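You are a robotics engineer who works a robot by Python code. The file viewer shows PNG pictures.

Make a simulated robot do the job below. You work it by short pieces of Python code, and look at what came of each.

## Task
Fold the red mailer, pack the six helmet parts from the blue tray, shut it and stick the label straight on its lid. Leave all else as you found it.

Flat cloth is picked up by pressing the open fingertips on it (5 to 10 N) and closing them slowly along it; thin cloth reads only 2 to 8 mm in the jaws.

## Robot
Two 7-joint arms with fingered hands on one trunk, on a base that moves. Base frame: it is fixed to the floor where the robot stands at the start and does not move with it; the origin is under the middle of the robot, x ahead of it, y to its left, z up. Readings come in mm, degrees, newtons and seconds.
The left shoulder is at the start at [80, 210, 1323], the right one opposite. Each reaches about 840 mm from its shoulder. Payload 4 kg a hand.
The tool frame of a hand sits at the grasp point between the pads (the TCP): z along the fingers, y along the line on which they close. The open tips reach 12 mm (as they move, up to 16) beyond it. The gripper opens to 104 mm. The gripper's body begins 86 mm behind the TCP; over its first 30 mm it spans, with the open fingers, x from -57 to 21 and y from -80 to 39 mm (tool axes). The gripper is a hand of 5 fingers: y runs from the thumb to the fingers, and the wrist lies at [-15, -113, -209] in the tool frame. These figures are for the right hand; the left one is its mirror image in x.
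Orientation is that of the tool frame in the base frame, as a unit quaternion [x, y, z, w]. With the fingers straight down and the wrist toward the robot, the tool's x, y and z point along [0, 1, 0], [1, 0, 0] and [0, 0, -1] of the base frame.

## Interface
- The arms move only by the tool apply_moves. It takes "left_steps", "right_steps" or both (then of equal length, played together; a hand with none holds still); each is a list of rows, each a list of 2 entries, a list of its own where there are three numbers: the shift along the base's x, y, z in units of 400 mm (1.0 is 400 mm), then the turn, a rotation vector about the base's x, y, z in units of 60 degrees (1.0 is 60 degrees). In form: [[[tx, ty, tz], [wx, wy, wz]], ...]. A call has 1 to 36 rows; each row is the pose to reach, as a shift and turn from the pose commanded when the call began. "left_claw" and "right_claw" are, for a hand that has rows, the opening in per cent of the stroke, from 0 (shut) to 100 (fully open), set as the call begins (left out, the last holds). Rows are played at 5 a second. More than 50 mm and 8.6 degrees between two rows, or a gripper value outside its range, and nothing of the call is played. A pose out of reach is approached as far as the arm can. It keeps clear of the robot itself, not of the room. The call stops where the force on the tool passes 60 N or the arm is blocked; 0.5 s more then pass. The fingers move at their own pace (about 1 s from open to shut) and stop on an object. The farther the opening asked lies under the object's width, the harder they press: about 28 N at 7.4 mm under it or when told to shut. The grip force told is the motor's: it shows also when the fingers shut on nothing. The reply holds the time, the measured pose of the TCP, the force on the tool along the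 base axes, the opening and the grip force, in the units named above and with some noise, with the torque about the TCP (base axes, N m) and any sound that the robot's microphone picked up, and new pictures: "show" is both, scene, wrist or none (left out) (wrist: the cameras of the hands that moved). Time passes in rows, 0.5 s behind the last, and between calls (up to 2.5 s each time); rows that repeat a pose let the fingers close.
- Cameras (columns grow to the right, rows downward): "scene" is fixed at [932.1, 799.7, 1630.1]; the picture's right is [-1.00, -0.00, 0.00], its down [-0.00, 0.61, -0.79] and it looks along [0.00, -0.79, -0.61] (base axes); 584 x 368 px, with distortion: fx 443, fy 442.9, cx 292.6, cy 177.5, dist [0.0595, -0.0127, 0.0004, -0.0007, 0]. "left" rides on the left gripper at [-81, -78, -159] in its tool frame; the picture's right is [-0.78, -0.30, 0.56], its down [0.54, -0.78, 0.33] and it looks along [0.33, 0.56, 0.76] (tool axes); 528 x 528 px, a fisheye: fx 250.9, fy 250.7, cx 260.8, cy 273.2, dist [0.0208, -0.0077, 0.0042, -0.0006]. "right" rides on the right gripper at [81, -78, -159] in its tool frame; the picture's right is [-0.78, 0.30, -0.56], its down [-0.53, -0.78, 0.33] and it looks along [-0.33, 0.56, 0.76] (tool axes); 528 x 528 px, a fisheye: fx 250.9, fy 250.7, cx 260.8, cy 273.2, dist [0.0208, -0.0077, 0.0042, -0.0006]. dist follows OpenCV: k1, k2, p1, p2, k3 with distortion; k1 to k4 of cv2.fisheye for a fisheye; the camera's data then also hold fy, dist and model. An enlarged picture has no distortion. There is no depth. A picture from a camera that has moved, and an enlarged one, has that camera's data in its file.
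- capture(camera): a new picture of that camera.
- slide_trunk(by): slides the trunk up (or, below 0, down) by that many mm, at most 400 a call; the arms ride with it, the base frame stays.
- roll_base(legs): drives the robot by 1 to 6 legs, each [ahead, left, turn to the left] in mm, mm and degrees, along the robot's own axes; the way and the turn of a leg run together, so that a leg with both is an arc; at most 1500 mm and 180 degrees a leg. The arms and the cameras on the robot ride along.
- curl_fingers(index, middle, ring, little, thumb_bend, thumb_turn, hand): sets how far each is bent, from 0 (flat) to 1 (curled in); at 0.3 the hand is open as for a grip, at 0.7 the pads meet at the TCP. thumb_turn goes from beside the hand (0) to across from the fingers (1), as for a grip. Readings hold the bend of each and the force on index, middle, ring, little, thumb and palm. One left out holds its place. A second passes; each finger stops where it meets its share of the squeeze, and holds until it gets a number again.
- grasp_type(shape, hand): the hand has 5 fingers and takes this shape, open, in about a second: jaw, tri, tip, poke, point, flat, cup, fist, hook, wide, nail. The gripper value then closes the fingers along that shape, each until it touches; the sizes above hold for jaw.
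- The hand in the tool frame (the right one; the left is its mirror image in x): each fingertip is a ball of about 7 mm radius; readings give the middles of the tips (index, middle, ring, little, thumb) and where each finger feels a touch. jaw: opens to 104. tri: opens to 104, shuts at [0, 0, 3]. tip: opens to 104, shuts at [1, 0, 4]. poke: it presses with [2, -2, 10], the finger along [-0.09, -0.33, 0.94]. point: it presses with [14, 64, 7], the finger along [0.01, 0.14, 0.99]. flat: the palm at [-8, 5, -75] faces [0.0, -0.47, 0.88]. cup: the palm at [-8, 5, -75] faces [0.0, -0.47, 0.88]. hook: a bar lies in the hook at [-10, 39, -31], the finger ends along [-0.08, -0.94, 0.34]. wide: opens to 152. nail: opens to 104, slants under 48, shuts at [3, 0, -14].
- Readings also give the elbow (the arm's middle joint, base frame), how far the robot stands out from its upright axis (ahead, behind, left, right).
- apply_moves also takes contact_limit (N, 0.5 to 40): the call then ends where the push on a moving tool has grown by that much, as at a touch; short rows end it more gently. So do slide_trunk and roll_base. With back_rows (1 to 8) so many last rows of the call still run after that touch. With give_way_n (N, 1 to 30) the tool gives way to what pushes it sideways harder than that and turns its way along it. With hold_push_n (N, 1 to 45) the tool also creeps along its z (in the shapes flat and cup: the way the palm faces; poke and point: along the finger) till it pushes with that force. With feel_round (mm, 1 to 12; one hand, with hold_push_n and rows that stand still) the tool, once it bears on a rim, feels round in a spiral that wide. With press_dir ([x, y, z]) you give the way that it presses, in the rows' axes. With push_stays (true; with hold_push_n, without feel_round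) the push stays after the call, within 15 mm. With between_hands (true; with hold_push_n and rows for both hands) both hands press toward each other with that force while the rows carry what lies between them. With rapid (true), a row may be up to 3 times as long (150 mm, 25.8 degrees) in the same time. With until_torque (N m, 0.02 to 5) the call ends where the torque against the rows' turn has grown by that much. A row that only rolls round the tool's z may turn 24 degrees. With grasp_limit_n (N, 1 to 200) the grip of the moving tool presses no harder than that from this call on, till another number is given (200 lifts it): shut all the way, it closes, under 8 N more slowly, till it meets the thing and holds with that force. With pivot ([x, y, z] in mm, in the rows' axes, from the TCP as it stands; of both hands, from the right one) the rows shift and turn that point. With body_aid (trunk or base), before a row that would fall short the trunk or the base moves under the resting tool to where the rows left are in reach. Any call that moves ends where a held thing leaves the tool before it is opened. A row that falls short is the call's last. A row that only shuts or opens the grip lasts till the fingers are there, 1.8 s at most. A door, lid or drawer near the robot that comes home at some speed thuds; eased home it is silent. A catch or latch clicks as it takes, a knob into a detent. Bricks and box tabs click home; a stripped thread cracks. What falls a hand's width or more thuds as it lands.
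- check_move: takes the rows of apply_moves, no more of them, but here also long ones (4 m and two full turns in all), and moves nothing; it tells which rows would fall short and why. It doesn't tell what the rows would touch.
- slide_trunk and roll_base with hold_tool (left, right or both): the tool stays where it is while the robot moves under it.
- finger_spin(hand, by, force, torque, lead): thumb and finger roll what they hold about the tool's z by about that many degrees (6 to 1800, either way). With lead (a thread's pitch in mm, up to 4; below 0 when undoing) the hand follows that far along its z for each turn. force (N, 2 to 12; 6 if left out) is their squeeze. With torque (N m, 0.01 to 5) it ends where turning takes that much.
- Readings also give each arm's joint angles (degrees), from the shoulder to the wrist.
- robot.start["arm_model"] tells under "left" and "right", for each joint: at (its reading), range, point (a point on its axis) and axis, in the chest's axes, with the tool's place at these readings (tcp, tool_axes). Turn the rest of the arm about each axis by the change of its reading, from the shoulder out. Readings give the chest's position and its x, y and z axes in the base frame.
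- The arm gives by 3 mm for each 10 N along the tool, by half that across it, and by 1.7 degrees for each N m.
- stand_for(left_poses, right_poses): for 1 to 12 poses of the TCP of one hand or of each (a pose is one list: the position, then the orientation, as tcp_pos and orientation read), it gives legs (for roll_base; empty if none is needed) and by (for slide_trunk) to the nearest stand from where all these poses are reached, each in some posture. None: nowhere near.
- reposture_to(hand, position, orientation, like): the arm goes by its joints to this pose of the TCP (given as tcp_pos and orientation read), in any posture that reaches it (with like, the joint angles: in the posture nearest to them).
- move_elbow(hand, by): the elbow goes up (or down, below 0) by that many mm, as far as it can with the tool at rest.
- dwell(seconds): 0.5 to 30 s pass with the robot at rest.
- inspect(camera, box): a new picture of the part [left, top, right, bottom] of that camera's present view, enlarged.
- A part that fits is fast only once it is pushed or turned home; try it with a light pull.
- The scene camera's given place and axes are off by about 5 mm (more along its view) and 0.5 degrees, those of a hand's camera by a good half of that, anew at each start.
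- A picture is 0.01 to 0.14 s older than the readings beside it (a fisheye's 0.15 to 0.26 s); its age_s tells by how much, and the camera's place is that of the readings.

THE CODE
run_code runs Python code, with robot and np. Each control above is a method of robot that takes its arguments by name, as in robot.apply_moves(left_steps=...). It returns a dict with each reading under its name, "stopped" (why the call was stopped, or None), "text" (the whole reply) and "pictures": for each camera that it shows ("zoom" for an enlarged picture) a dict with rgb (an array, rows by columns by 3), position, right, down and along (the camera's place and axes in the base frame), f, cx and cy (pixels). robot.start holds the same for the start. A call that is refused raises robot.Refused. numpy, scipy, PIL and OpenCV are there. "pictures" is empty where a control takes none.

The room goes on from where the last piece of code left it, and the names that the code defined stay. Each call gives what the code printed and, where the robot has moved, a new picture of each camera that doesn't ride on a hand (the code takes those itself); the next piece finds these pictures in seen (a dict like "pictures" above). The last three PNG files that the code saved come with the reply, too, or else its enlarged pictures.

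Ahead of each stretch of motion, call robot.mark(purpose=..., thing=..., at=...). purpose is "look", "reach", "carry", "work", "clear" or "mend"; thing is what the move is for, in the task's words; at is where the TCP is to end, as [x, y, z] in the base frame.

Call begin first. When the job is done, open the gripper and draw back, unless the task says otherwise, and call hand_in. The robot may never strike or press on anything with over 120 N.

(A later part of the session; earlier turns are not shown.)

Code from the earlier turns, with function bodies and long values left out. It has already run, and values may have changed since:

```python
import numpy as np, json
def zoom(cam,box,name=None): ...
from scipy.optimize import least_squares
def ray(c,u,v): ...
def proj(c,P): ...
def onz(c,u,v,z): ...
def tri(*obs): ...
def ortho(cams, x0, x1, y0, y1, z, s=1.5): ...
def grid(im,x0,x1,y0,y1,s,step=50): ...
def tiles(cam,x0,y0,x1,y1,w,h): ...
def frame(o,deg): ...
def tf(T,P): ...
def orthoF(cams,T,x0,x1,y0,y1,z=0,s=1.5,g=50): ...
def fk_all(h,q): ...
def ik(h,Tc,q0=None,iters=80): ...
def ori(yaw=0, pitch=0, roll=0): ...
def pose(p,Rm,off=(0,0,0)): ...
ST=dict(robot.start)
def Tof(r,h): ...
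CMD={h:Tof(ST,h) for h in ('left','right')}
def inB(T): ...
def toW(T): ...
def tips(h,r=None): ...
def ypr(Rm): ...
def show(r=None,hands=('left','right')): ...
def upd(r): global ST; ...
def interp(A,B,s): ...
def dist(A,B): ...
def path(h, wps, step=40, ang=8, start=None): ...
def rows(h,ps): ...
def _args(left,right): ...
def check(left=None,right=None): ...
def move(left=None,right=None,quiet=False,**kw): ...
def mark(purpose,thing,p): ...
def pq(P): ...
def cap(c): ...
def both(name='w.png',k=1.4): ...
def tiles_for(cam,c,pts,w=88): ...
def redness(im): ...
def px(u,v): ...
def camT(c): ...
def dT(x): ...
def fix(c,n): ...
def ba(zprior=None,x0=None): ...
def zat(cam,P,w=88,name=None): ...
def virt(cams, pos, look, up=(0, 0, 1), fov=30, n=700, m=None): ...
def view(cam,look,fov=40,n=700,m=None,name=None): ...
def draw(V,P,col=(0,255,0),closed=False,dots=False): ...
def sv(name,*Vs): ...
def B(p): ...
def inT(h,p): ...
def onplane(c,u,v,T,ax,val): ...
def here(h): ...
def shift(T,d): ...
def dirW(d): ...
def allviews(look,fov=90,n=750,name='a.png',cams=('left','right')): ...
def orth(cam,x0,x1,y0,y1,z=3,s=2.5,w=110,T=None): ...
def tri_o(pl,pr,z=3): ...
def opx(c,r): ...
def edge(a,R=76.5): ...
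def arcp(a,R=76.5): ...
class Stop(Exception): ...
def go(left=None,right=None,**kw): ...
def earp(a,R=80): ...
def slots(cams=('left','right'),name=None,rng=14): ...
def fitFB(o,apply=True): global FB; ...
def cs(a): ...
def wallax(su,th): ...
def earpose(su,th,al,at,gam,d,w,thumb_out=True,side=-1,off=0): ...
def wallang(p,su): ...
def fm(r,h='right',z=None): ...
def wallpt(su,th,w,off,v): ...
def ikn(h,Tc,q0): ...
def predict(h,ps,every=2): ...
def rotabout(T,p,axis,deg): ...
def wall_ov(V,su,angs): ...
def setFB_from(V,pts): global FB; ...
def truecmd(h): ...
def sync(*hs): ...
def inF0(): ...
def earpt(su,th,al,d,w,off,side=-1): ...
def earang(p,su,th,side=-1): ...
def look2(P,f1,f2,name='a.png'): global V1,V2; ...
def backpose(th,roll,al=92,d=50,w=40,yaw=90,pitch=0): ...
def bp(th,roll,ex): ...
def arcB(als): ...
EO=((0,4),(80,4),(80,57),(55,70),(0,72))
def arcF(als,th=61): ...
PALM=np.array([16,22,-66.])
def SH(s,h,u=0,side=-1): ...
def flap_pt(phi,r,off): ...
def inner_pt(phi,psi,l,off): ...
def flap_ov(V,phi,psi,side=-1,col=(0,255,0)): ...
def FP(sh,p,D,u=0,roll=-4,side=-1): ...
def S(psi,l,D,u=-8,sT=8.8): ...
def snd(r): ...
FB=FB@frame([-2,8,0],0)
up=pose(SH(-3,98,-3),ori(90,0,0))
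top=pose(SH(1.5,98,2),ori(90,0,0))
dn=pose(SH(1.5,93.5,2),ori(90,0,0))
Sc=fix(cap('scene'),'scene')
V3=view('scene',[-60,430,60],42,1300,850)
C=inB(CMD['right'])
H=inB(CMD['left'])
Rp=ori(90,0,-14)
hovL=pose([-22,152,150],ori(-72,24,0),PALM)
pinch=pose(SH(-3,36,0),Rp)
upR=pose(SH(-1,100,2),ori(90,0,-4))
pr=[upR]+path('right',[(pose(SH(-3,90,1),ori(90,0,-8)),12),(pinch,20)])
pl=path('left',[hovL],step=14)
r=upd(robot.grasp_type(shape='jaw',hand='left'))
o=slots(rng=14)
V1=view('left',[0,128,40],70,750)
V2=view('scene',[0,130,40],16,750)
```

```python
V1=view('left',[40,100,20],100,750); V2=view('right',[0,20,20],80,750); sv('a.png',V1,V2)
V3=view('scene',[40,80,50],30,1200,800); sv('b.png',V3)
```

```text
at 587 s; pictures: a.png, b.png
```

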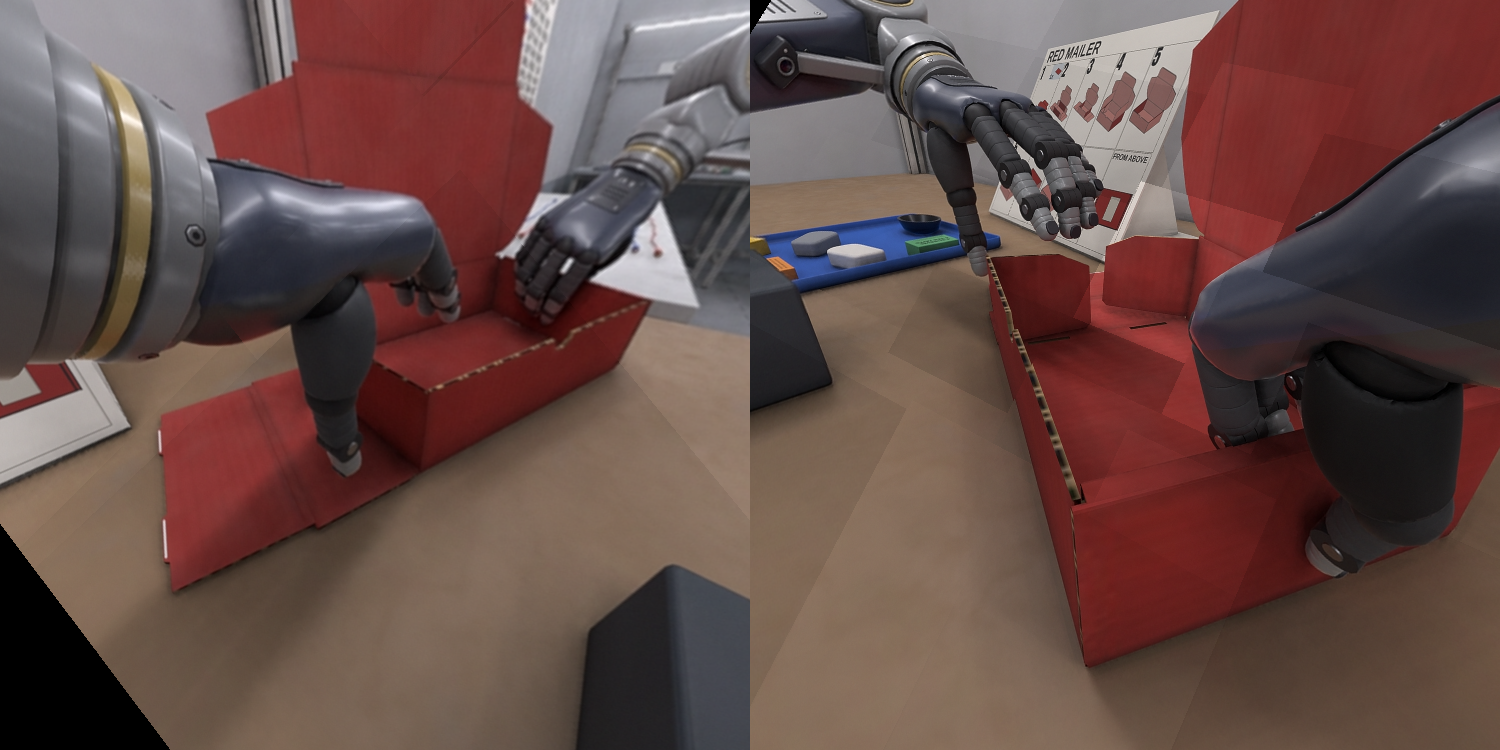

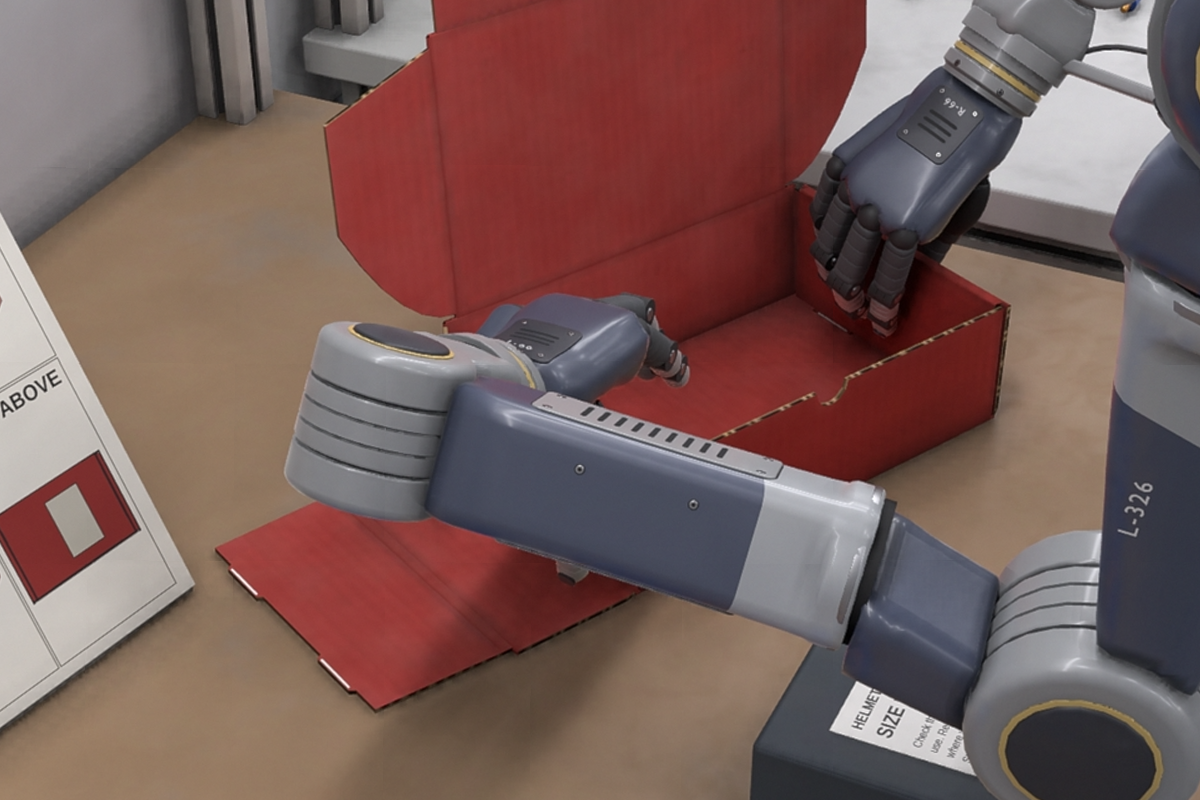

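```python
def fitbox(obs,tilt=False,apply=True):
    global FB
    def M(x): 
        T=frame([x[0],x[1],0],x[2])
        if tilt: T=T@rotabout(np.eye(4),[0,-132.5,0],[1,0,0],x[3])
        return T
    def res(x):
        out=[]
        for V,P,px in obs:
            W=tf(FB@M(x),np.array(P,float)); out+=list((proj(V,W)[0]-np.array(px))*np.linalg.norm(W-V['position'])/V['f'])
        return out
    s=least_squares(res,np.zeros(4 if tilt else 3)); print('fit',s.x.round(1),'res',np.round(s.fun,1))
    if apply: FB=FB@frame([s.x[0],s.x[1],0],s.x[2])
    return s.x
obs=[(V1,(-78,287,3),(174,588)),(V1,(78,287,3),(163,412)),(V1,(-84,207,3),(319,526)),(V1,(-85.5,129.5,0),(421,471)),(V1,(-85.5,-132,0),(615,368)),(V2,(-85.5,-132.5,0),(338,666)),(V2,(44.5,125,3),(398,325)),(V3,(-78,287,3),(376,709)),(V3,(78,287,3),(216,549)),(V3,(-85.5,-132,0),(993,417))]
fitbox(obs,True,False); fitbox(obs); print(inF0())
for V in (V1,V2):
    for su in (1,-1):
        for al,col in ((90,(0,255,0)),(70,(255,255,0))): draw(V,[earpt(su,88,al,d,w,0,1) for d,w in EO],col)
sv('a.png',V1,V2); show(ST); print(tips('left'))
```

```text
fit [14.8 -3.2 -6.7  0. ] res [-4.4 -3.8 -1.9  0.5 -5.1 -3.4 -6.1  2.5 -3.1  4.6  0.4  2.7  2.3 -0.9 10.5  2.3  7.1  3.9  4.4 -2.5]
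fit [14.8 -3.2 -6.7] res [-4.4 -3.8 -1.8  0.6 -5.1 -3.4 -6.2  2.5 -3.1  4.6  0.4  2.7  2.3 -0.8 10.4  2.3  7.   3.9  4.4 -2.5]
(array([-22.9, -25.3,  -3.5]), np.float64(-16.5))
t 545.9 stopped: None []
  left tcp [-67.2 134.6  79.7] ypr [-64.9  24.7  -0.8] F [0.  0.5 0.4] gap 97.8 grip 0.0 ff [0.0, 0.0, 0.0, 0.0, 0.1, 0.1] q [3.5, 12.6, 14.2, 87.5, 60.0, -103.8, -85.5]
  right tcp [   0.1 -126.4   34. ] ypr [ 96.3  -0.4 -13.9] F [0.6 0.1 1. ] gap 3.0 grip 27.5 ff [17.6, 6.4, 0.9, 0.0, 24.8, 0.0] q [60.9, 79.7, -130.2, 103.7, -98.7, 16.7, 138.0]
[[-48.6  81.9 103.2]
 [-31.9  85.9 102.8]
 [-16.8  92.8 108.3]
 [ -7.3 113.9 122.9]
 [-94.3 171.6  54.2]]
at 587 s; pictures: a.png
```

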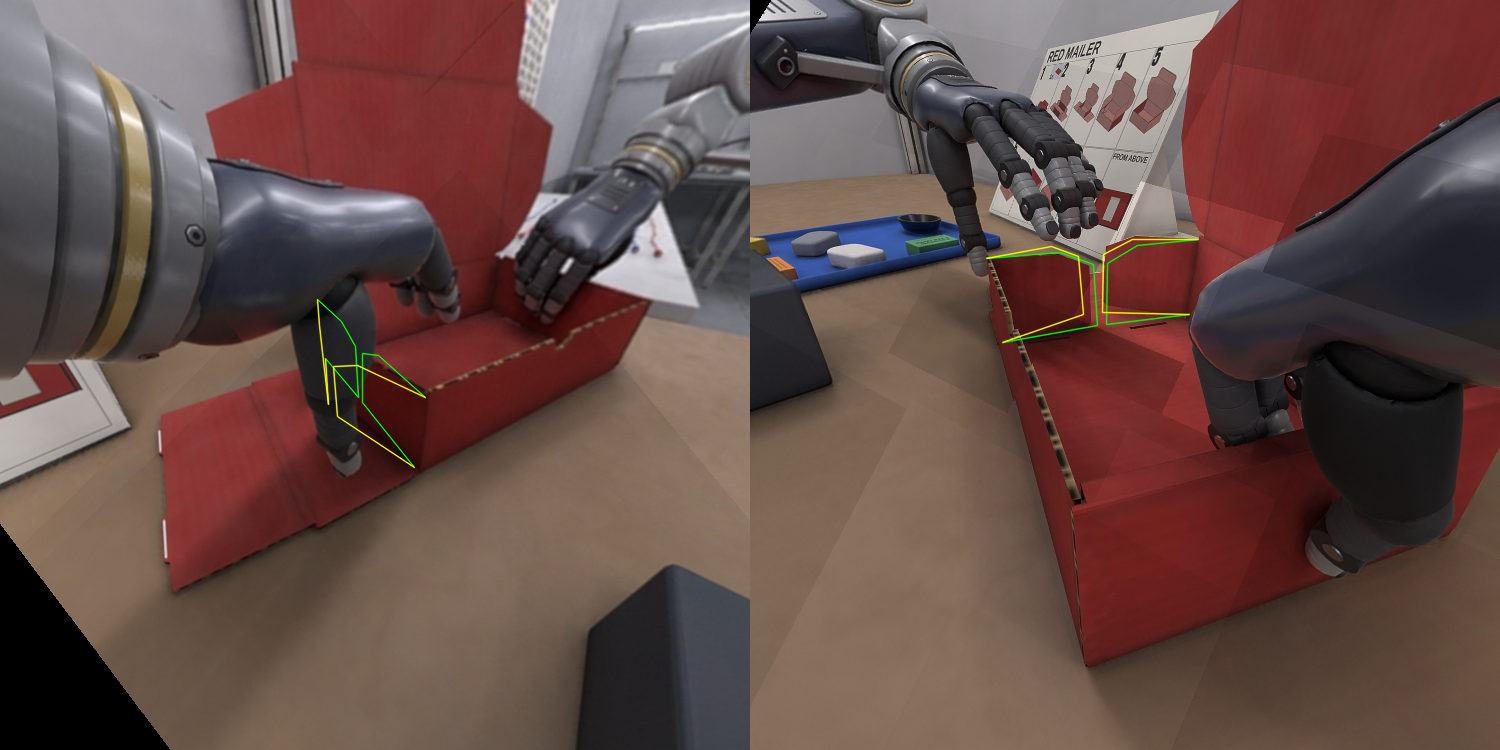

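```python
r=upd(robot.dwell(seconds=0.5)); show(r,['right']); print(tips('right'))
def quick(cam,look,fov,n=750):
    c=fix(cap(cam),cam); V,_=virt([c],c['position'],look,fov=fov,n=n); return V
A1=quick('left',[-30,230,0],70); r=upd(robot.dwell(seconds=2)); A2=quick('left',[-30,230,0],70)
LF_=[[84,131,3],[84,207,3],[81,213,3],[78,287,3],[-78,287,3],[-81,213,3],[-84,207,3],[-84,131,3]]
for V in (A1,A2): draw(V,LF_)
sv('a.png',A1,A2); show(r,['right']); print(tips('right'))
```

```text
t 589.8 stopped: None []
  right tcp [   0.2 -126.5   34. ] ypr [ 96.3  -0.5 -14. ] F [ 0.2  0.6 -0.5] gap 2.0 grip 27.9 ff [16.0, 5.2, 2.3, 2.2, 25.6, 0.0] q [60.8, 79.8, -130.2, 103.7, -98.8, 16.9, 138.2]
[[  -6.4 -119.1   28.3]
 [   9.6 -118.5   32.2]
 [  26.4 -118.7   41.2]
 [  37.9 -120.1   56.8]
 [   1.2 -137.9   31.4]]
t 592.4 stopped: None []
  right tcp [   0.2 -126.5   34. ] ypr [ 96.3  -0.5 -14. ] F [ 0.4  0.8 -0.3] gap 2.0 grip 28.6 ff [15.9, 5.1, 2.3, 2.1, 25.5, 0.0] q [60.8, 79.8, -130.2, 103.7, -98.8, 16.9, 138.2]
[[  -6.4 -119.1   28.3]
 [   9.6 -118.5   32.2]
 [  26.4 -118.7   41.2]
 [  37.9 -120.1   56.8]
 [   1.2 -137.9   31.4]]
at 593 s; pictures: scene, a.png
```

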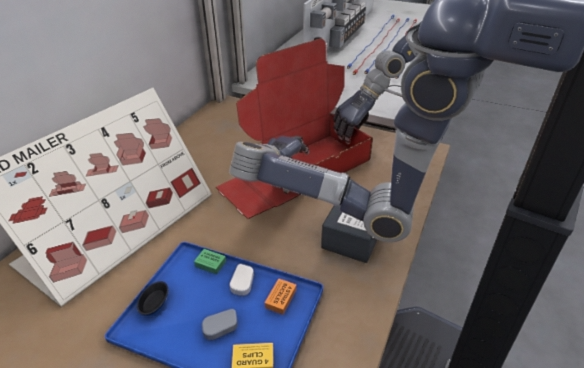

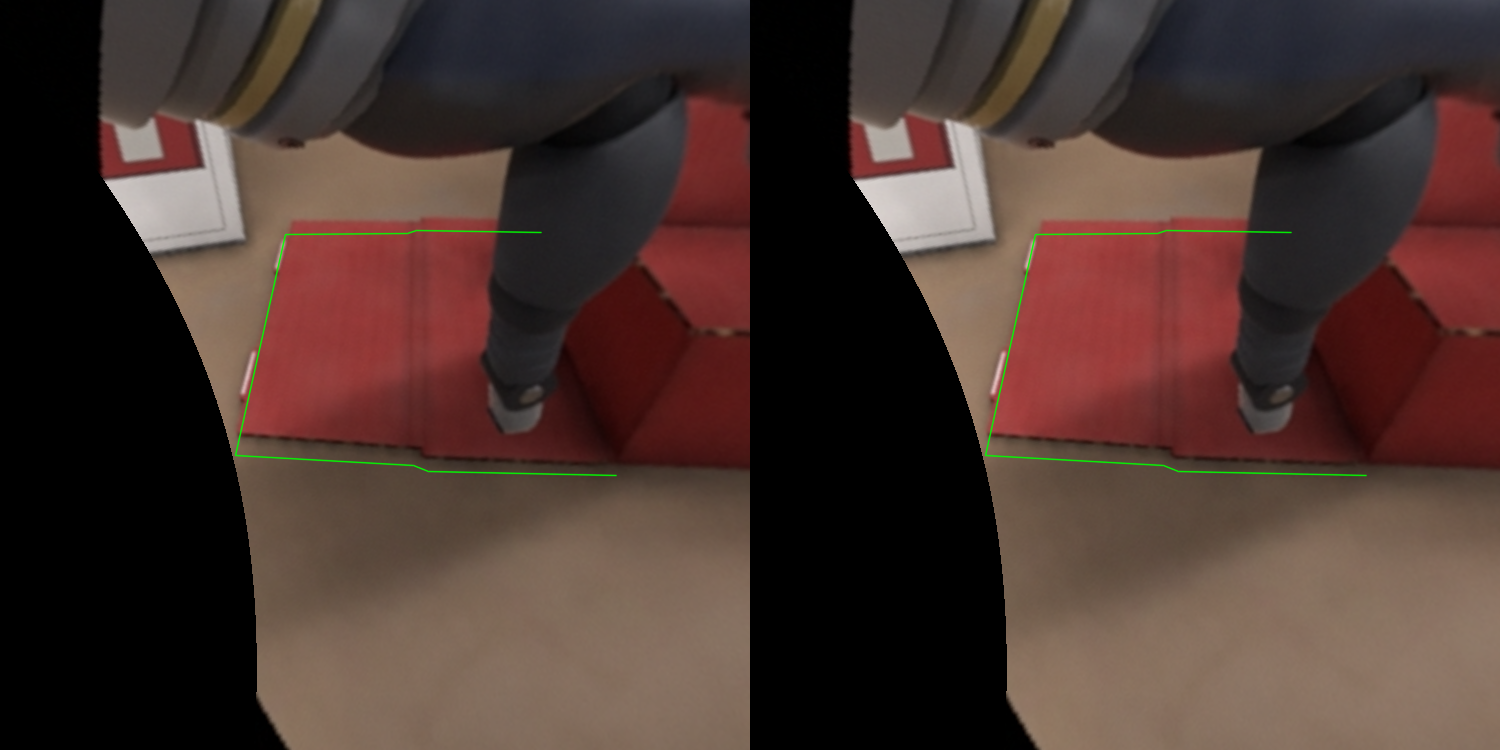

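```python
sync(); C=inB(CMD['right'])
RotM=rotabout(np.eye(4),[0,-128,0],[0,0,1],16)
PLt=RotM@pose([-20,178,108],ori(-8,3,0))
pl=path('left',[PLt],step=30); n=len(pl)
pr=[rotabout(C,[0,-128,0],[0,0,1],16*(i+1)/n) for i in range(n)]
check(pl,pr); predict('right',pr,n); predict('left',pl,n)
mark('carry','mailer (turn it square, clear of the board)',pr[-1])
r=go(pl,pr); FB=FB@RotM; print(tips('right'))
o=slots(rng=24); print([(x[0],float(x[1]),float(x[2]),x[3],x[4],x[5]) for x in o])
V1=view('left',[0,128,30],90,750); V2=view('scene',[0,130,40],22,750)
for V in (V1,V2):
    draw(V,LF_)
sv('a.png',V1,V2)
```

```text
every row is in reach
left fingertips at the last pose, as now bent (base frame): [[964.0, -106.0, 986.0], [976.0, -94.0, 985.0], [987.0, -82.0, 989.0], [994.0, -68.0, 1008.0], [880.0, -22.0, 983.0]]
right fingertips at the last pose, as now bent (base frame): [[766.0, -313.0, 908.0], [779.0, -323.0, 912.0], [793.0, -333.0, 921.0], [802.0, -340.0, 937.0], [762.0, -333.0, 911.0]]
9 [  63.   75. -123.   97.  -75.   31.   99.] elbow [ -99. -488.  383.] wrist [   6. -244.  243.] 0.0
9 [ -8.  -9.  -1. 126.  -0. -77.  -0.] elbow [-485.  122.  159.] wrist [-229.  158.  311.] 0.0
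t 597.5 stopped: None []
  left tcp [-103.1  160.4  108.1] ypr [8.5 2.7 0.5] F [-0.5  1.3  0.7] gap 95.8 grip 0.1 ff [0.0, 0.1, 0.0, 0.0, 0.0, 0.1] q [-8.1, -9.0, -2.2, 126.2, -1.8, -77.4, 1.0]
  right tcp [  -1.2 -125.2   34.9] ypr [112.2  -0.3 -13.8] F [-0.8  0.5 -0.1] gap 1.9 grip 27.8 ff [16.7, 5.9, 2.6, 0.1, 25.2, 0.1] q [63.1, 74.6, -122.7, 97.7, -74.3, 32.7, 98.2]
[[  -6.1 -117.4   29.3]
 [  11.  -118.5   34. ]
 [  25.8 -117.9   43.1]
 [  37.1 -117.2   57.9]
 [   1.2 -135.    32.1]]
[('left', 44.5, 125.0, 11.25, -4.0, 0.89), ('left', -44.5, 125.0, 13.5, 1.0, 0.82), ('right', 44.5, 125.0, 11.5, -3.5, 0.82), ('right', -44.5, 125.0, 11.75, 1.25, 0.89)]
at 621 s; pictures: scene, a.png
```

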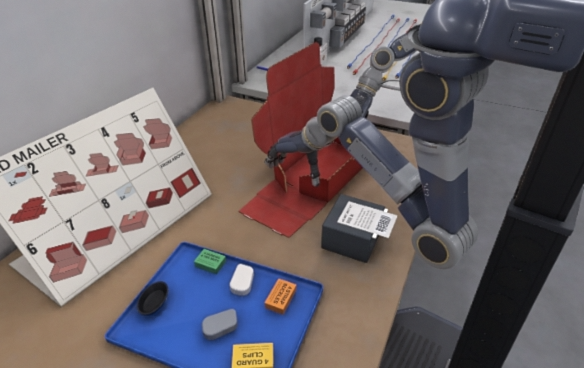

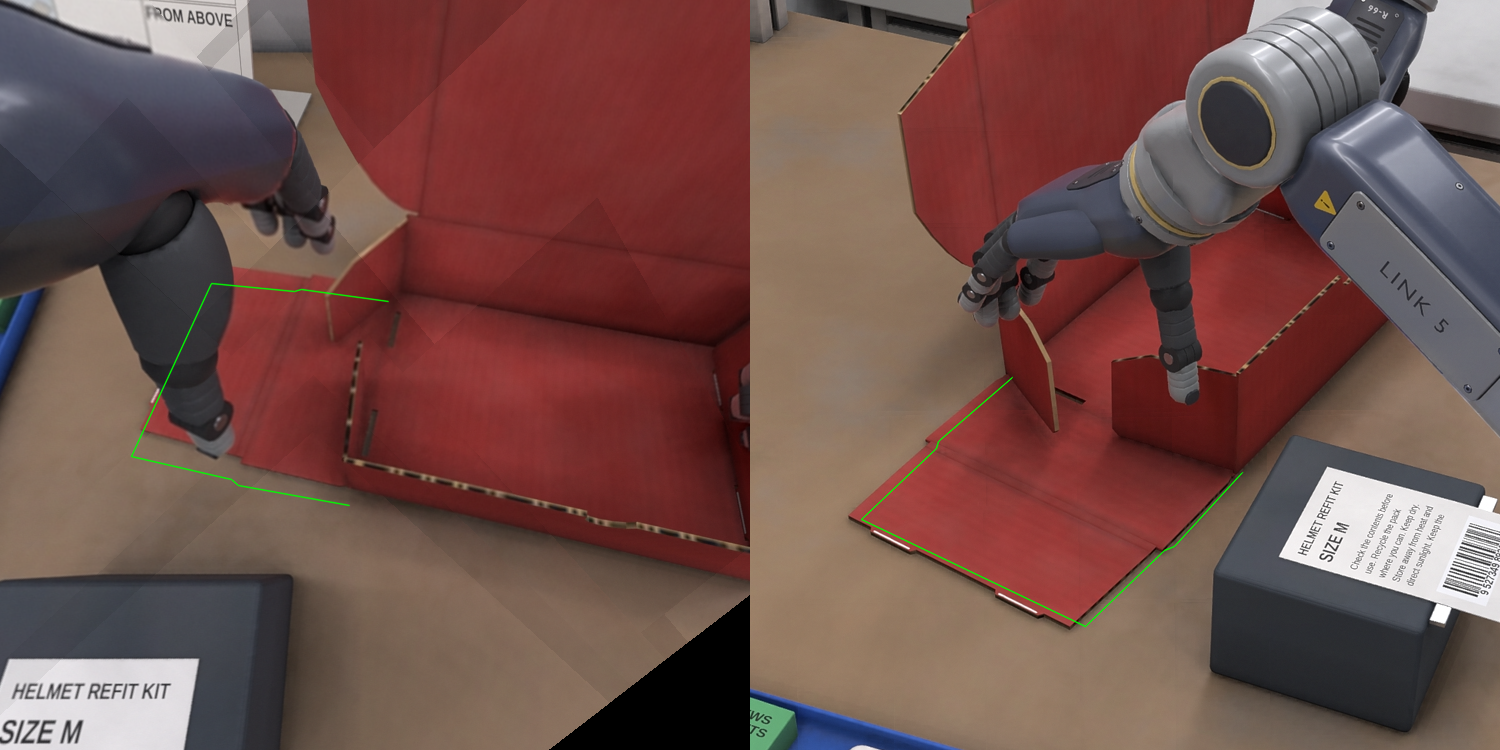

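```python
o=slots(rng=18); print([(x[0],float(x[1]),float(x[2]),x[3],x[4],x[5]) for x in o])
fitFB(o+[('p',0,-128,0,0,1)]*2); print(inF0())
sync(); C=inB(CMD['right'])
pl=path('left',[(pose([-2,180,80],ori(0,0,0)),25),(pose([0,168,60],ori(0,0,0)),25),(pose([0,92,60],ori(0,0,0)),14)])
pr=[shift(C,[0,0,-4.5*min(1,(i+1)/3)]) for i in range(len(pl))]
mark('work','both left ears of the mailer (crease them in)',pl[-1])
r=go(pl,pr); print(tips('left'),r.get('left_touch'))
V1=view('left',[0,90,50],85,750); V2=view('right',[0,90,50],45,750)
for V in (V1,V2):
    for su in (1,-1):
        for al,col in ((150,(0,255,0)),(162,(255,255,0))): draw(V,[earpt(su,88,al,d,w,0,1) for d,w in EO],col)
sv('a.png',V1,V2)
```

```text
[('left', 44.5, 125.0, 4.0, -2.0, 0.95), ('left', -44.5, 125.0, 3.25, 0.0, 0.95), ('right', 44.5, 125.0, 4.75, -2.0, 0.88), ('right', -44.5, 125.0, 4.25, 0.0, 0.92)]
fit [ 2.  -0.7] -0.94
(array([-56.1, -20.7,  -3.5]), np.float64(-1.5))
t 627.0 stopped: None []
  left tcp [-0.3 90.1 62.1] ypr [ 0.3 -0.4  0.6] F [0.8 1.2 0.3] gap 95.9 grip 0.0 ff [0.6, 0.0, 0.0, 0.1, 0.8, 0.1] q [-17.9, 0.5, -14.8, 109.6, -18.5, -78.2, 29.2]
  right tcp [  -0.4 -125.9   34.7] ypr [ 97.1  -0.2 -14.2] F [ 0.2 -1.5  8.2] gap 2.3 grip 28.1 ff [17.4, 5.3, 3.0, 0.1, 26.8, 0.0] q [63.0, 74.4, -122.7, 97.4, -74.3, 32.5, 98.0]
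[[ 57.6  84.1  58.3]
 [ 59.2 101.9  57.9]
 [ 58.5 118.3  61.6]
 [ 56.1 133.6  81.4]
 [-58.5  88.4  60. ]] [[-9.4, 64.3, 7.9], None, None, None, [-4.7, -67.4, -1.0]]
at 641 s; pictures: scene, a.png
```

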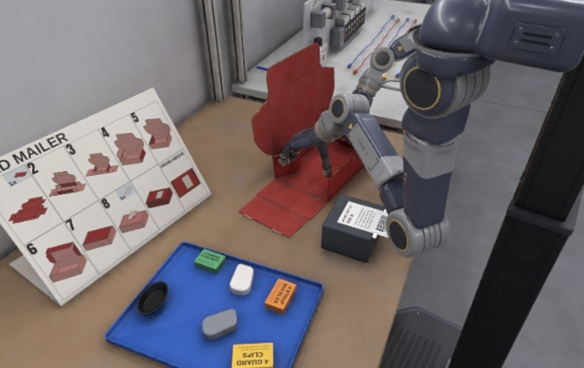

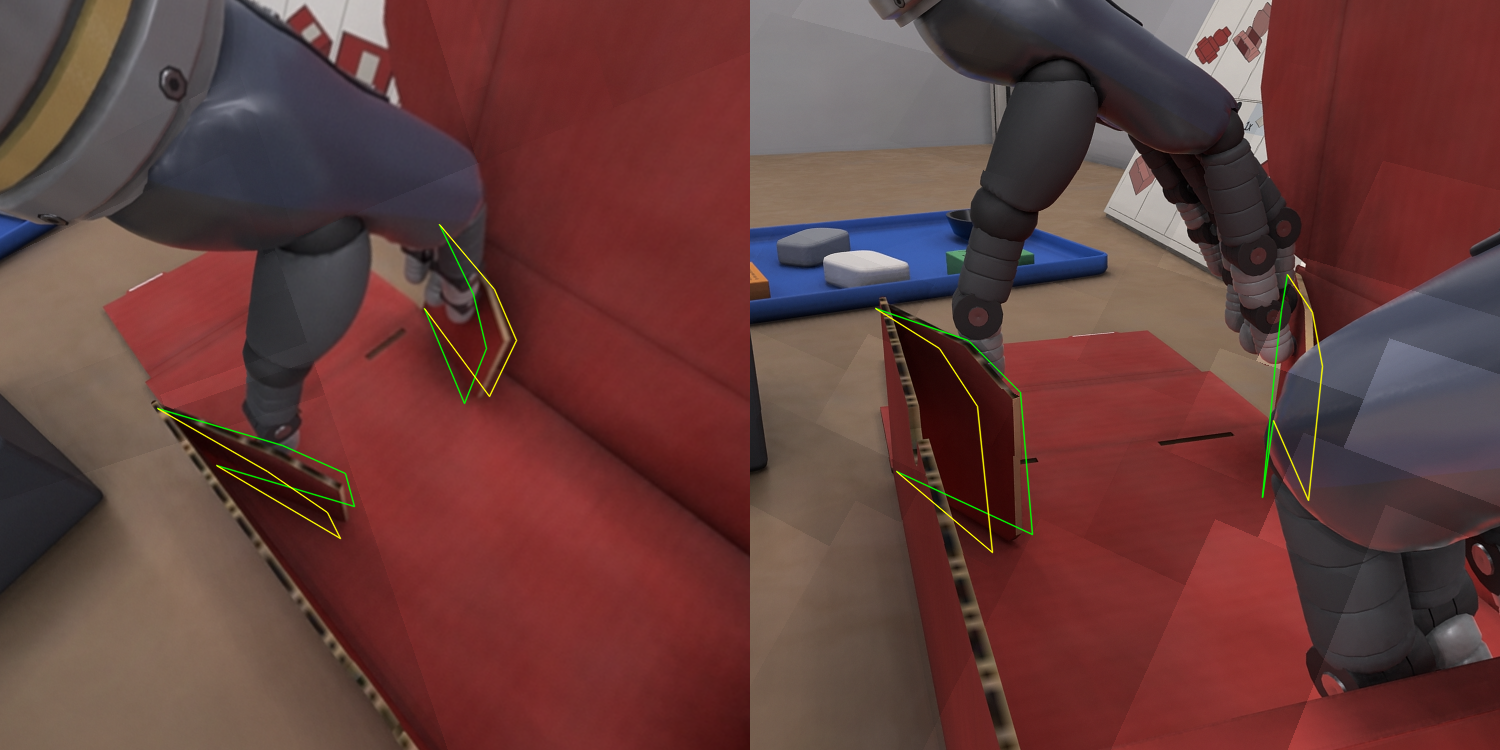

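```python
Pin=pose([-2,74,59],ori(0,0,0))
r=go(path('left',[Pin],step=9)+[Pin]*3,None); print(tips('left'))
V2=quick('right',[0,90,50],45)
for su in (1,-1):
    for al,col in ((155,(0,255,0)),(165,(255,255,0))): draw(V2,[earpt(su,88,al,d,w,0,1) for d,w in EO],col)
pl=path('left',[(pose([-1,112,60],ori(0,0,0)),13),(pose([0,146,62],ori(0,0,0)),7),(pose([-8,180,66],ori(-5,0,0)),18)])
r=go(pl,None)
V1=quick('left',[0,128,40],70)
for su in (1,-1):
    for al,col in ((90,(0,255,0)),(80,(255,255,0))): draw(V1,[earpt(su,88,al,d,w,0,1) for d,w in EO],col)
sv('a.png',V1,V2)
V3=view('left',[0,128,30],50,900); V4=view('scene',[0,130,35],9,900)
for V in (V3,V4):
    for su in (1,-1): draw(V,[earpt(su,88,90,d,w,0,1) for d,w in EO],(0,255,0))
sv('b.png',V3,V4)
```

```text
t 644.5 stopped: None []
  left tcp [-4.5 72.8 60.1] ypr [ 0.3 -0.4  0.6] F [ 0.5  0.8 -0.4] gap 93.2 grip 0.1 ff [0.4, 0.2, 0.0, 0.0, 0.4, 0.1] q [-20.0, 1.7, -16.8, 108.1, -20.3, -79.3, 33.1]
[[ 52.9  66.9  57.3]
 [ 54.   84.8  54.9]
 [ 54.2 101.   59.6]
 [ 51.8 116.2  79.4]
 [-58.2  71.1  58.4]]
t 647.4 stopped: None []
  left tcp [ -8.1 180.1  67.1] ypr [-4.8 -0.1  0.4] F [-0.5 -0.8  0. ] gap 96.5 grip 0.1 ff [0.0, 0.0, 0.0, 0.0, 0.0, 0.0] q [-7.5, -7.5, -2.3, 117.4, -2.2, -72.8, 2.4]
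at 659 s; pictures: scene, a.png, b.png
```

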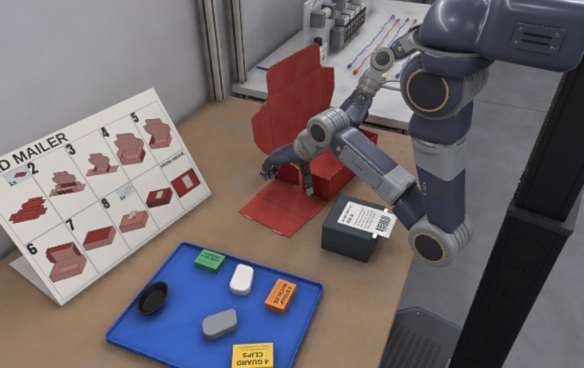

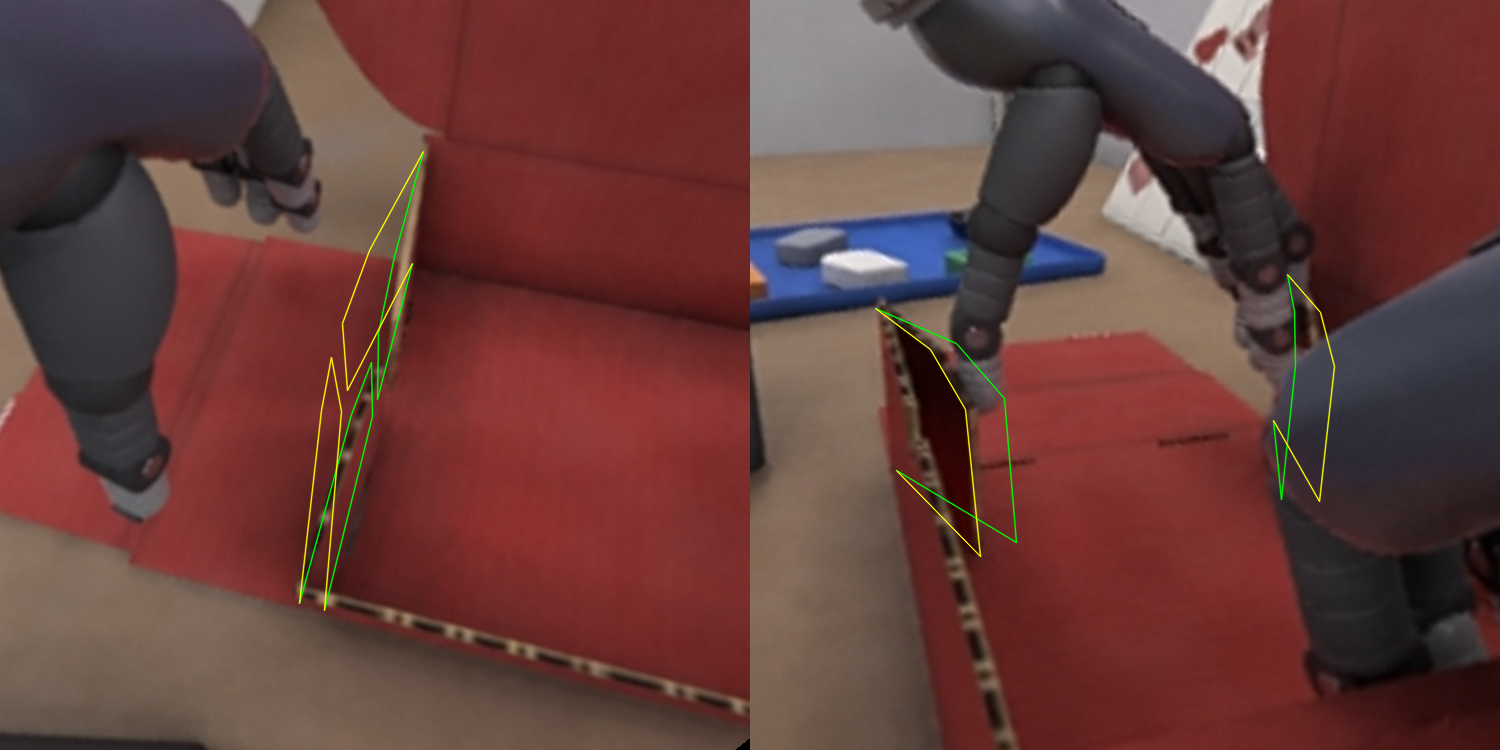

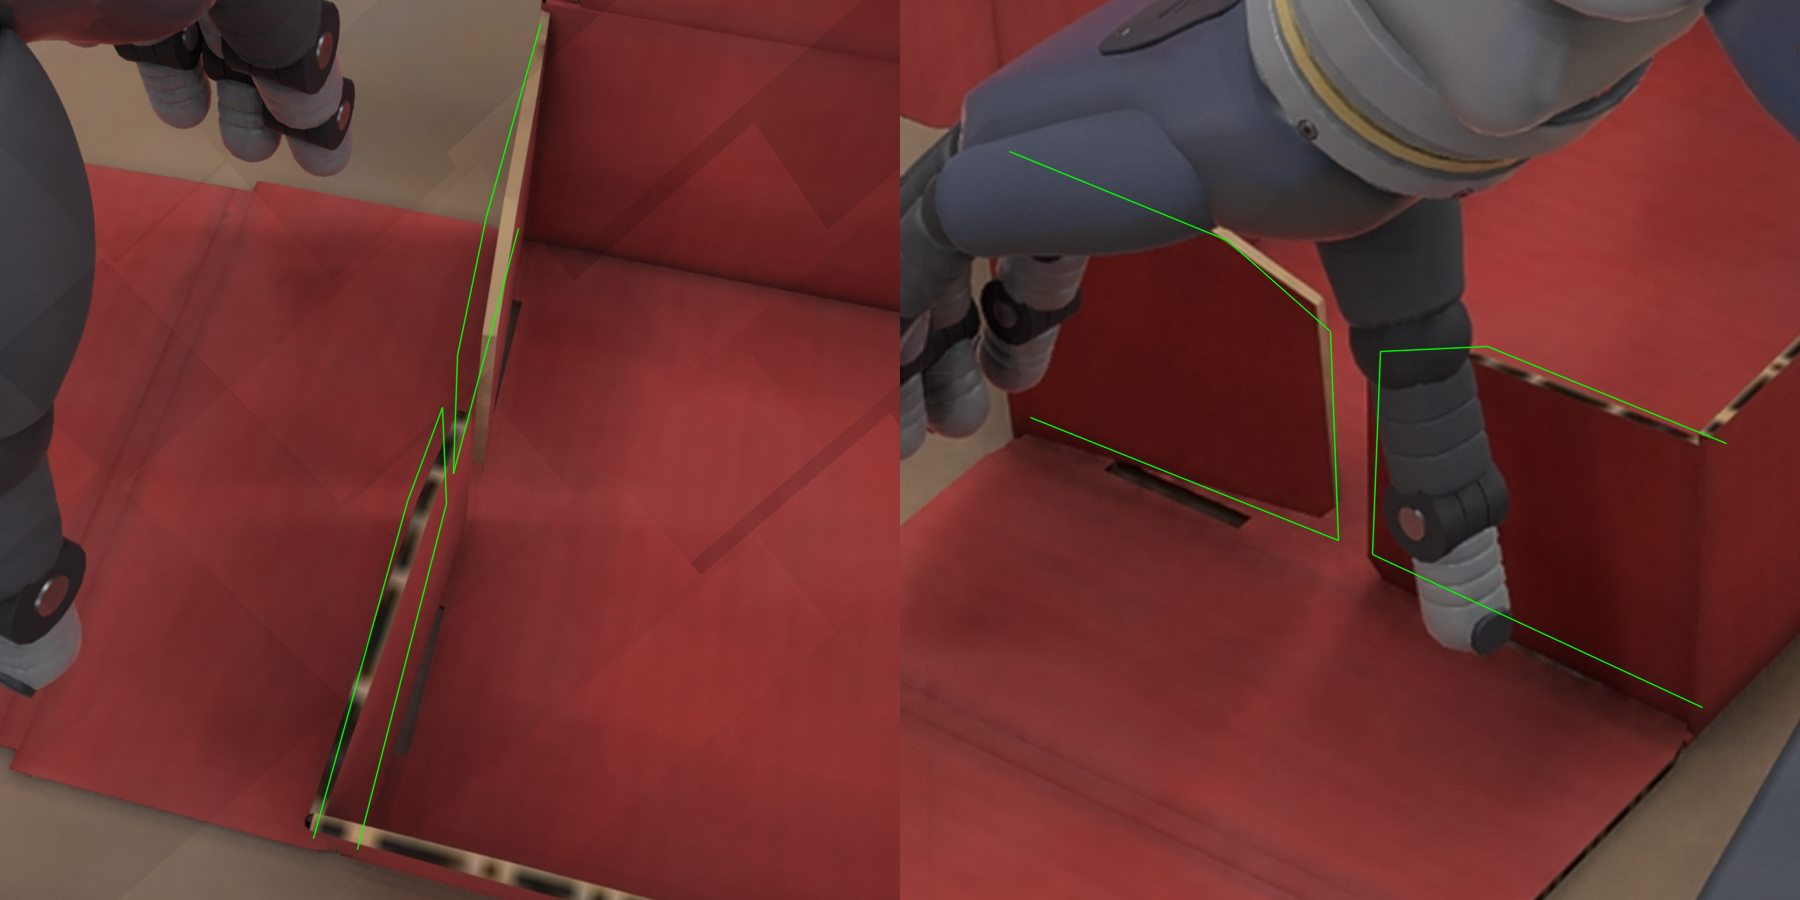

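```python
TL_=np.array([0.3,-57.5,2.5]); print(ST['left_fingertips'])
sync(); C=inB(CMD['right']); print(C[:3,3])
tilt=lambda a: rotabout(C,[0,-132.5,0],[1,0,0],a)
for yaw in (-84,-75):
    RT=ori(yaw,45,8)
    pl=path('left',[pose([-50,245,66],ori(-35,15,3),TL_),pose([-14,312,40],RT,TL_),(pose([-12,302,13],RT,TL_),20),(pose([-12,274,11],RT,TL_),15)])
    lift=[pose(SH(*flap_pt(ph,140,10),-8,1),RT,TL_) for ph in range(15,91,12)]
    over=[pose(SH(*inner_pt(90,ps_,58,9),-4,1),ori(yaw,43-25*ps_/90,8),TL_) for ps_ in range(15,91,15)]
    print(len(pl)); check(pl+lift+over,[tilt(7)]); predict('left',pl+lift+over,3)
```

```text
[[-6.6, 58.5, 1.5], [11.6, 58.6, 5.0], [27.8, 58.9, 0.4], [43.3, 56.5, -19.2], [0.0, -58.9, 2.1]]
[  -0.2 -125.    30.7]
17
every row is in reach
left fingertips at the last pose, as now bent (base frame): [[812.0, -254.0, 1005.0], [827.0, -263.0, 1005.0], [841.0, -271.0, 1011.0], [856.0, -270.0, 1030.0], [877.0, -162.0, 970.0]]
right fingertips at the last pose, as now bent (base frame): [[765.0, -316.0, 906.0], [778.0, -325.0, 910.0], [790.0, -336.0, 918.0], [798.0, -343.0, 934.0], [761.0, -336.0, 906.0]]
2 [ -3. -11.   9. 118.  24. -66. -33.] elbow [-416.  230.  160.] wrist [-136.  266.  265.] 0.0
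5 [  2.  -7.  22. 110.  53. -78. -67.] elbow [-393.  221.  155.] wrist [-133.  342.  245.] 0.0
8 [   9.    6.   31.   92.   65. -103.  -90.] elbow [-323.  225.  150.] wrist [-105.  424.  206.] 0.0
11 [  40.   19.   -1.   68.   76. -115. -106.] elbow [-279.  286.  160.] wrist [-55. 486. 164.] 9.3
14 [  53.   25.  -26.   54.   86. -114. -116.] elbow [-282.  328.  171.] wrist [-33. 490. 124.] 0.0
17 [  51.   21.  -27.   62.   87. -111. -110.] elbow [-290.  311.  164.] wrist [-29. 457. 139.] 0.0
20 [  49.   17.  -26.   81.   92. -108.  -93.] elbow [-298.  294.  159.] wrist [-29. 415. 215.] 0.0
23 [ 42.  13. -30.  94.  91. -98. -84.] elbow [-306.  275.  154.] wrist [-29. 337. 252.] 0.0
26 [ 33.  14. -38. 101.  73. -86. -73.] elbow [-297.  275.  156.] wrist [-27. 248. 285.] 0.0
29 [ 26.  15. -44.  99.  58. -79. -67.] elbow [-289.  274.  157.] wrist [-27. 186. 275.] 0.0
16
every row is in reach
left fingertips at the last pose, as now bent (base frame): [[827.0, -263.0, 1005.0], [843.0, -270.0, 1005.0], [858.0, -275.0, 1011.0], [873.0, -271.0, 1030.0], [877.0, -162.0, 970.0]]
right fingertips at the last pose, as now bent (base frame): [[765.0, -316.0, 906.0], [778.0, -325.0, 910.0], [790.0, -336.0, 918.0], [798.0, -343.0, 934.0], [761.0, -336.0, 906.0]]
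2 [ -3. -11.   9. 118.  24. -66. -33.] elbow [-416.  230.  160.] wrist [-136.  266.  265.] 0.0
5 [  2.  -8.  22. 110.  53. -77. -67.] elbow [-395.  220.  156.] wrist [-135.  343.  243.] 0.0
8 [   9.    5.   31.   91.   68. -102.  -92.] elbow [-326.  224.  150.] wrist [-111.  428.  198.] 0.0
11 [  39.   19.    3.   66.   77. -115. -109.] elbow [-277.  283.  160.] wrist [-64. 495. 151.] 9.1
14 [  39.   16.   -1.   63.   77. -112. -113.] elbow [-288.  276.  157.] wrist [-62. 471. 123.] 0.0
17 [  36.   13.   -1.   75.   81. -110. -102.] elbow [-298.  263.  154.] wrist [-58. 443. 167.] 0.0
20 [  30.    9.   -4.   92.   85. -103.  -88.] elbow [-313.  249.  151.] wrist [-58. 386. 233.] 0.0
23 [ 20.   7. -11. 103.  76. -89. -77.] elbow [-323.  242.  150.] wrist [-53. 293. 272.] 0.0
26 [ 12.   8. -19. 105.  59. -80. -68.] elbow [-317.  244.  151.] wrist [-49. 219. 285.] 0.0
28 [  8.   9. -23. 102.  48. -77. -63.] elbow [-312.  245.  151.] wrist [-45. 181. 275.] 0.0
at 662 s; pictures: scene
```

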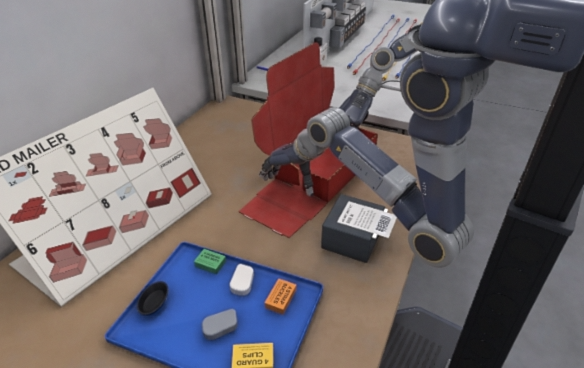

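```python
TL_=np.array([0,-58.9,2.1]); RT=ori(-70,44,12)
pl=path('left',[pose([-50,250,66],ori(-33,16,5),TL_),pose([-16,312,42],ori(-64,40,11),TL_),(pose([-12,306,14],RT,TL_),15)])
n=len(pl); pr=[tilt(7*np.clip((i+1-(n-6))/6,0,1)) for i in range(n)]
mark('reach','left side flap of the mailer (box tilted to lift its edge)',pl[-1])
r=go(pl,pr); print(tips('left')[4],tips('right'))
V1=quick('left',[-10,250,25],80); V2=view('scene',[0,240,30],15,750)
TT=rotabout(np.eye(4),[0,-132.5,0],[1,0,0],6)
for V in (V1,V2): draw(V,LF_); draw(V,[tf(TT,np.array(p,float)) for p in LF_],(255,255,0))
sv('a.png',V1,V2)
```

```text
t 665.8 stopped: None []
  left tcp [ -5.1 263.8  55.1] ypr [-70.4  44.   11.5] F [-0.2  0.3  0.2] gap 96.5 grip 0.2 ff [0.1, 0.0, 0.0, 0.0, 0.1, 0.1] q [22.5, 15.0, 25.8, 67.9, 69.5, -115.3, -115.6]
  right tcp [   1. -128.   35.] ypr [ 95.8   6.7 -14.9] F [-0.3  0.9  6.7] gap 2.3 grip 28.0 ff [16.1, 4.3, 4.9, 1.9, 25.7, 0.0] q [69.8, 68.2, -119.1, 94.2, -66.6, 39.1, 83.9]
[-10.8 305.2  13.5] [[  -4.4 -119.6   29.6]
 [  11.1 -119.6   34.3]
 [  26.7 -120.2   42.6]
 [  38.  -120.9   58. ]
 [   2.9 -137.7   31. ]]
at 671 s; pictures: scene, a.png
```

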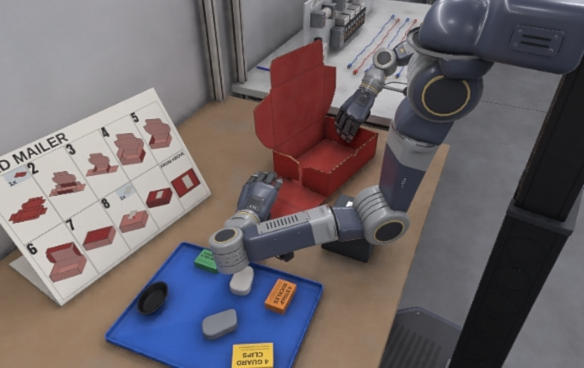

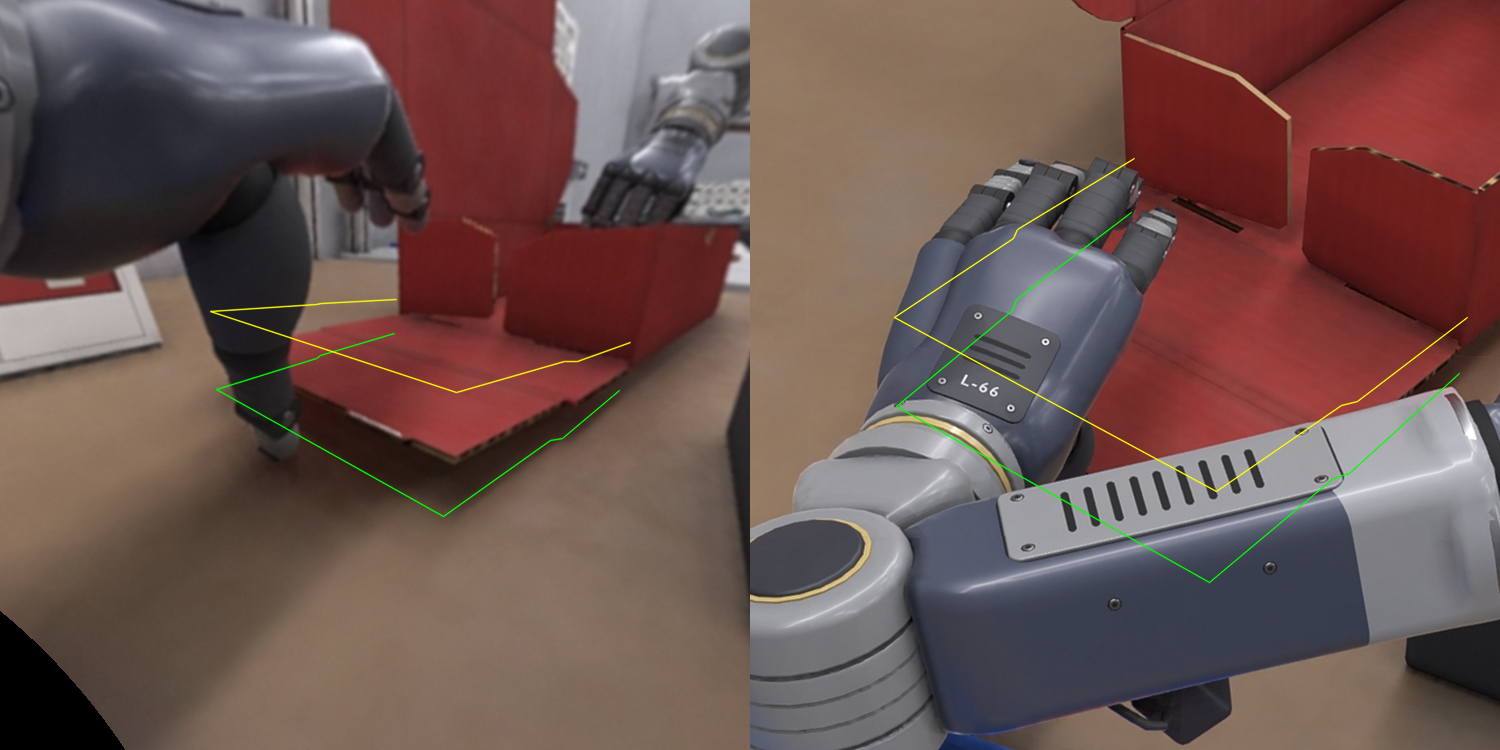

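```python
P0=pose([-12,306,13],RT,TL_)
pl=[P0,P0,pose([-12,298,12],RT,TL_),pose([-12,285,11.5],RT,TL_),pose([-12,272,12],RT,TL_)]
pr=[tilt(9),tilt(11)]
r=go(pl,pr); print(tips('left')[4])
A1=quick('left',[-10,270,25],60)
assert np.linalg.norm(r['left_ft_force'])<3
sv('a.png',A1)
```

```text
t 674.0 stopped: None []
  left tcp [ -7.1 231.1  53. ] ypr [-70.4  43.7  11.5] F [0.6 5.  0.7] gap 96.4 grip 0.0 ff [0.0, 0.0, 0.0, 0.0, 5.5, 0.0] q [17.5, 10.2, 24.5, 72.8, 73.0, -110.1, -113.6]
  right tcp [  -1.3 -131.6   33. ] ypr [ 94.6  10.7 -15.6] F [-0.9 -2.1  5.7] gap 1.8 grip 27.8 ff [13.4, 3.2, 4.2, 3.3, 26.5, 0.1] q [73.3, 64.9, -117.6, 92.1, -63.1, 42.7, 77.3]
[-12.8 275.7  11. ]
Traceback (most recent call last):
  File "code137", line 6, in <module>
    assert np.linalg.norm(r['left_ft_force'])<3
           ^^^^^^^^^^^^^^^^^^^^^^^^^^^^^^^^^^^^
AssertionError
at 674 s; pictures: scene
```

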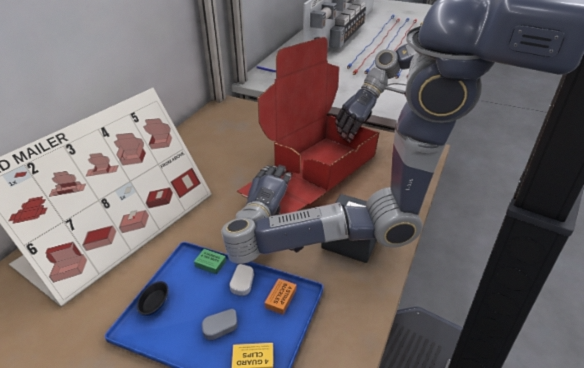

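```python
print(ST['left_touch'],ST['left_fingertips'])
V1=view('left',[-10,270,25],60,750); V2=view('scene',[0,150,40],22,750)
for V in (V1,V2): draw(V,LF_)
sv('a.png',V1,V2)
```

```text
[None, None, None, None, [-6.3, -36.8, -47.5]] [[-6.6, 58.5, 1.5], [11.6, 58.6, 5.0], [27.8, 58.9, 0.4], [43.3, 56.5, -19.2], [1.0, -61.5, 0.7]]
at 674 s; pictures: a.png
```

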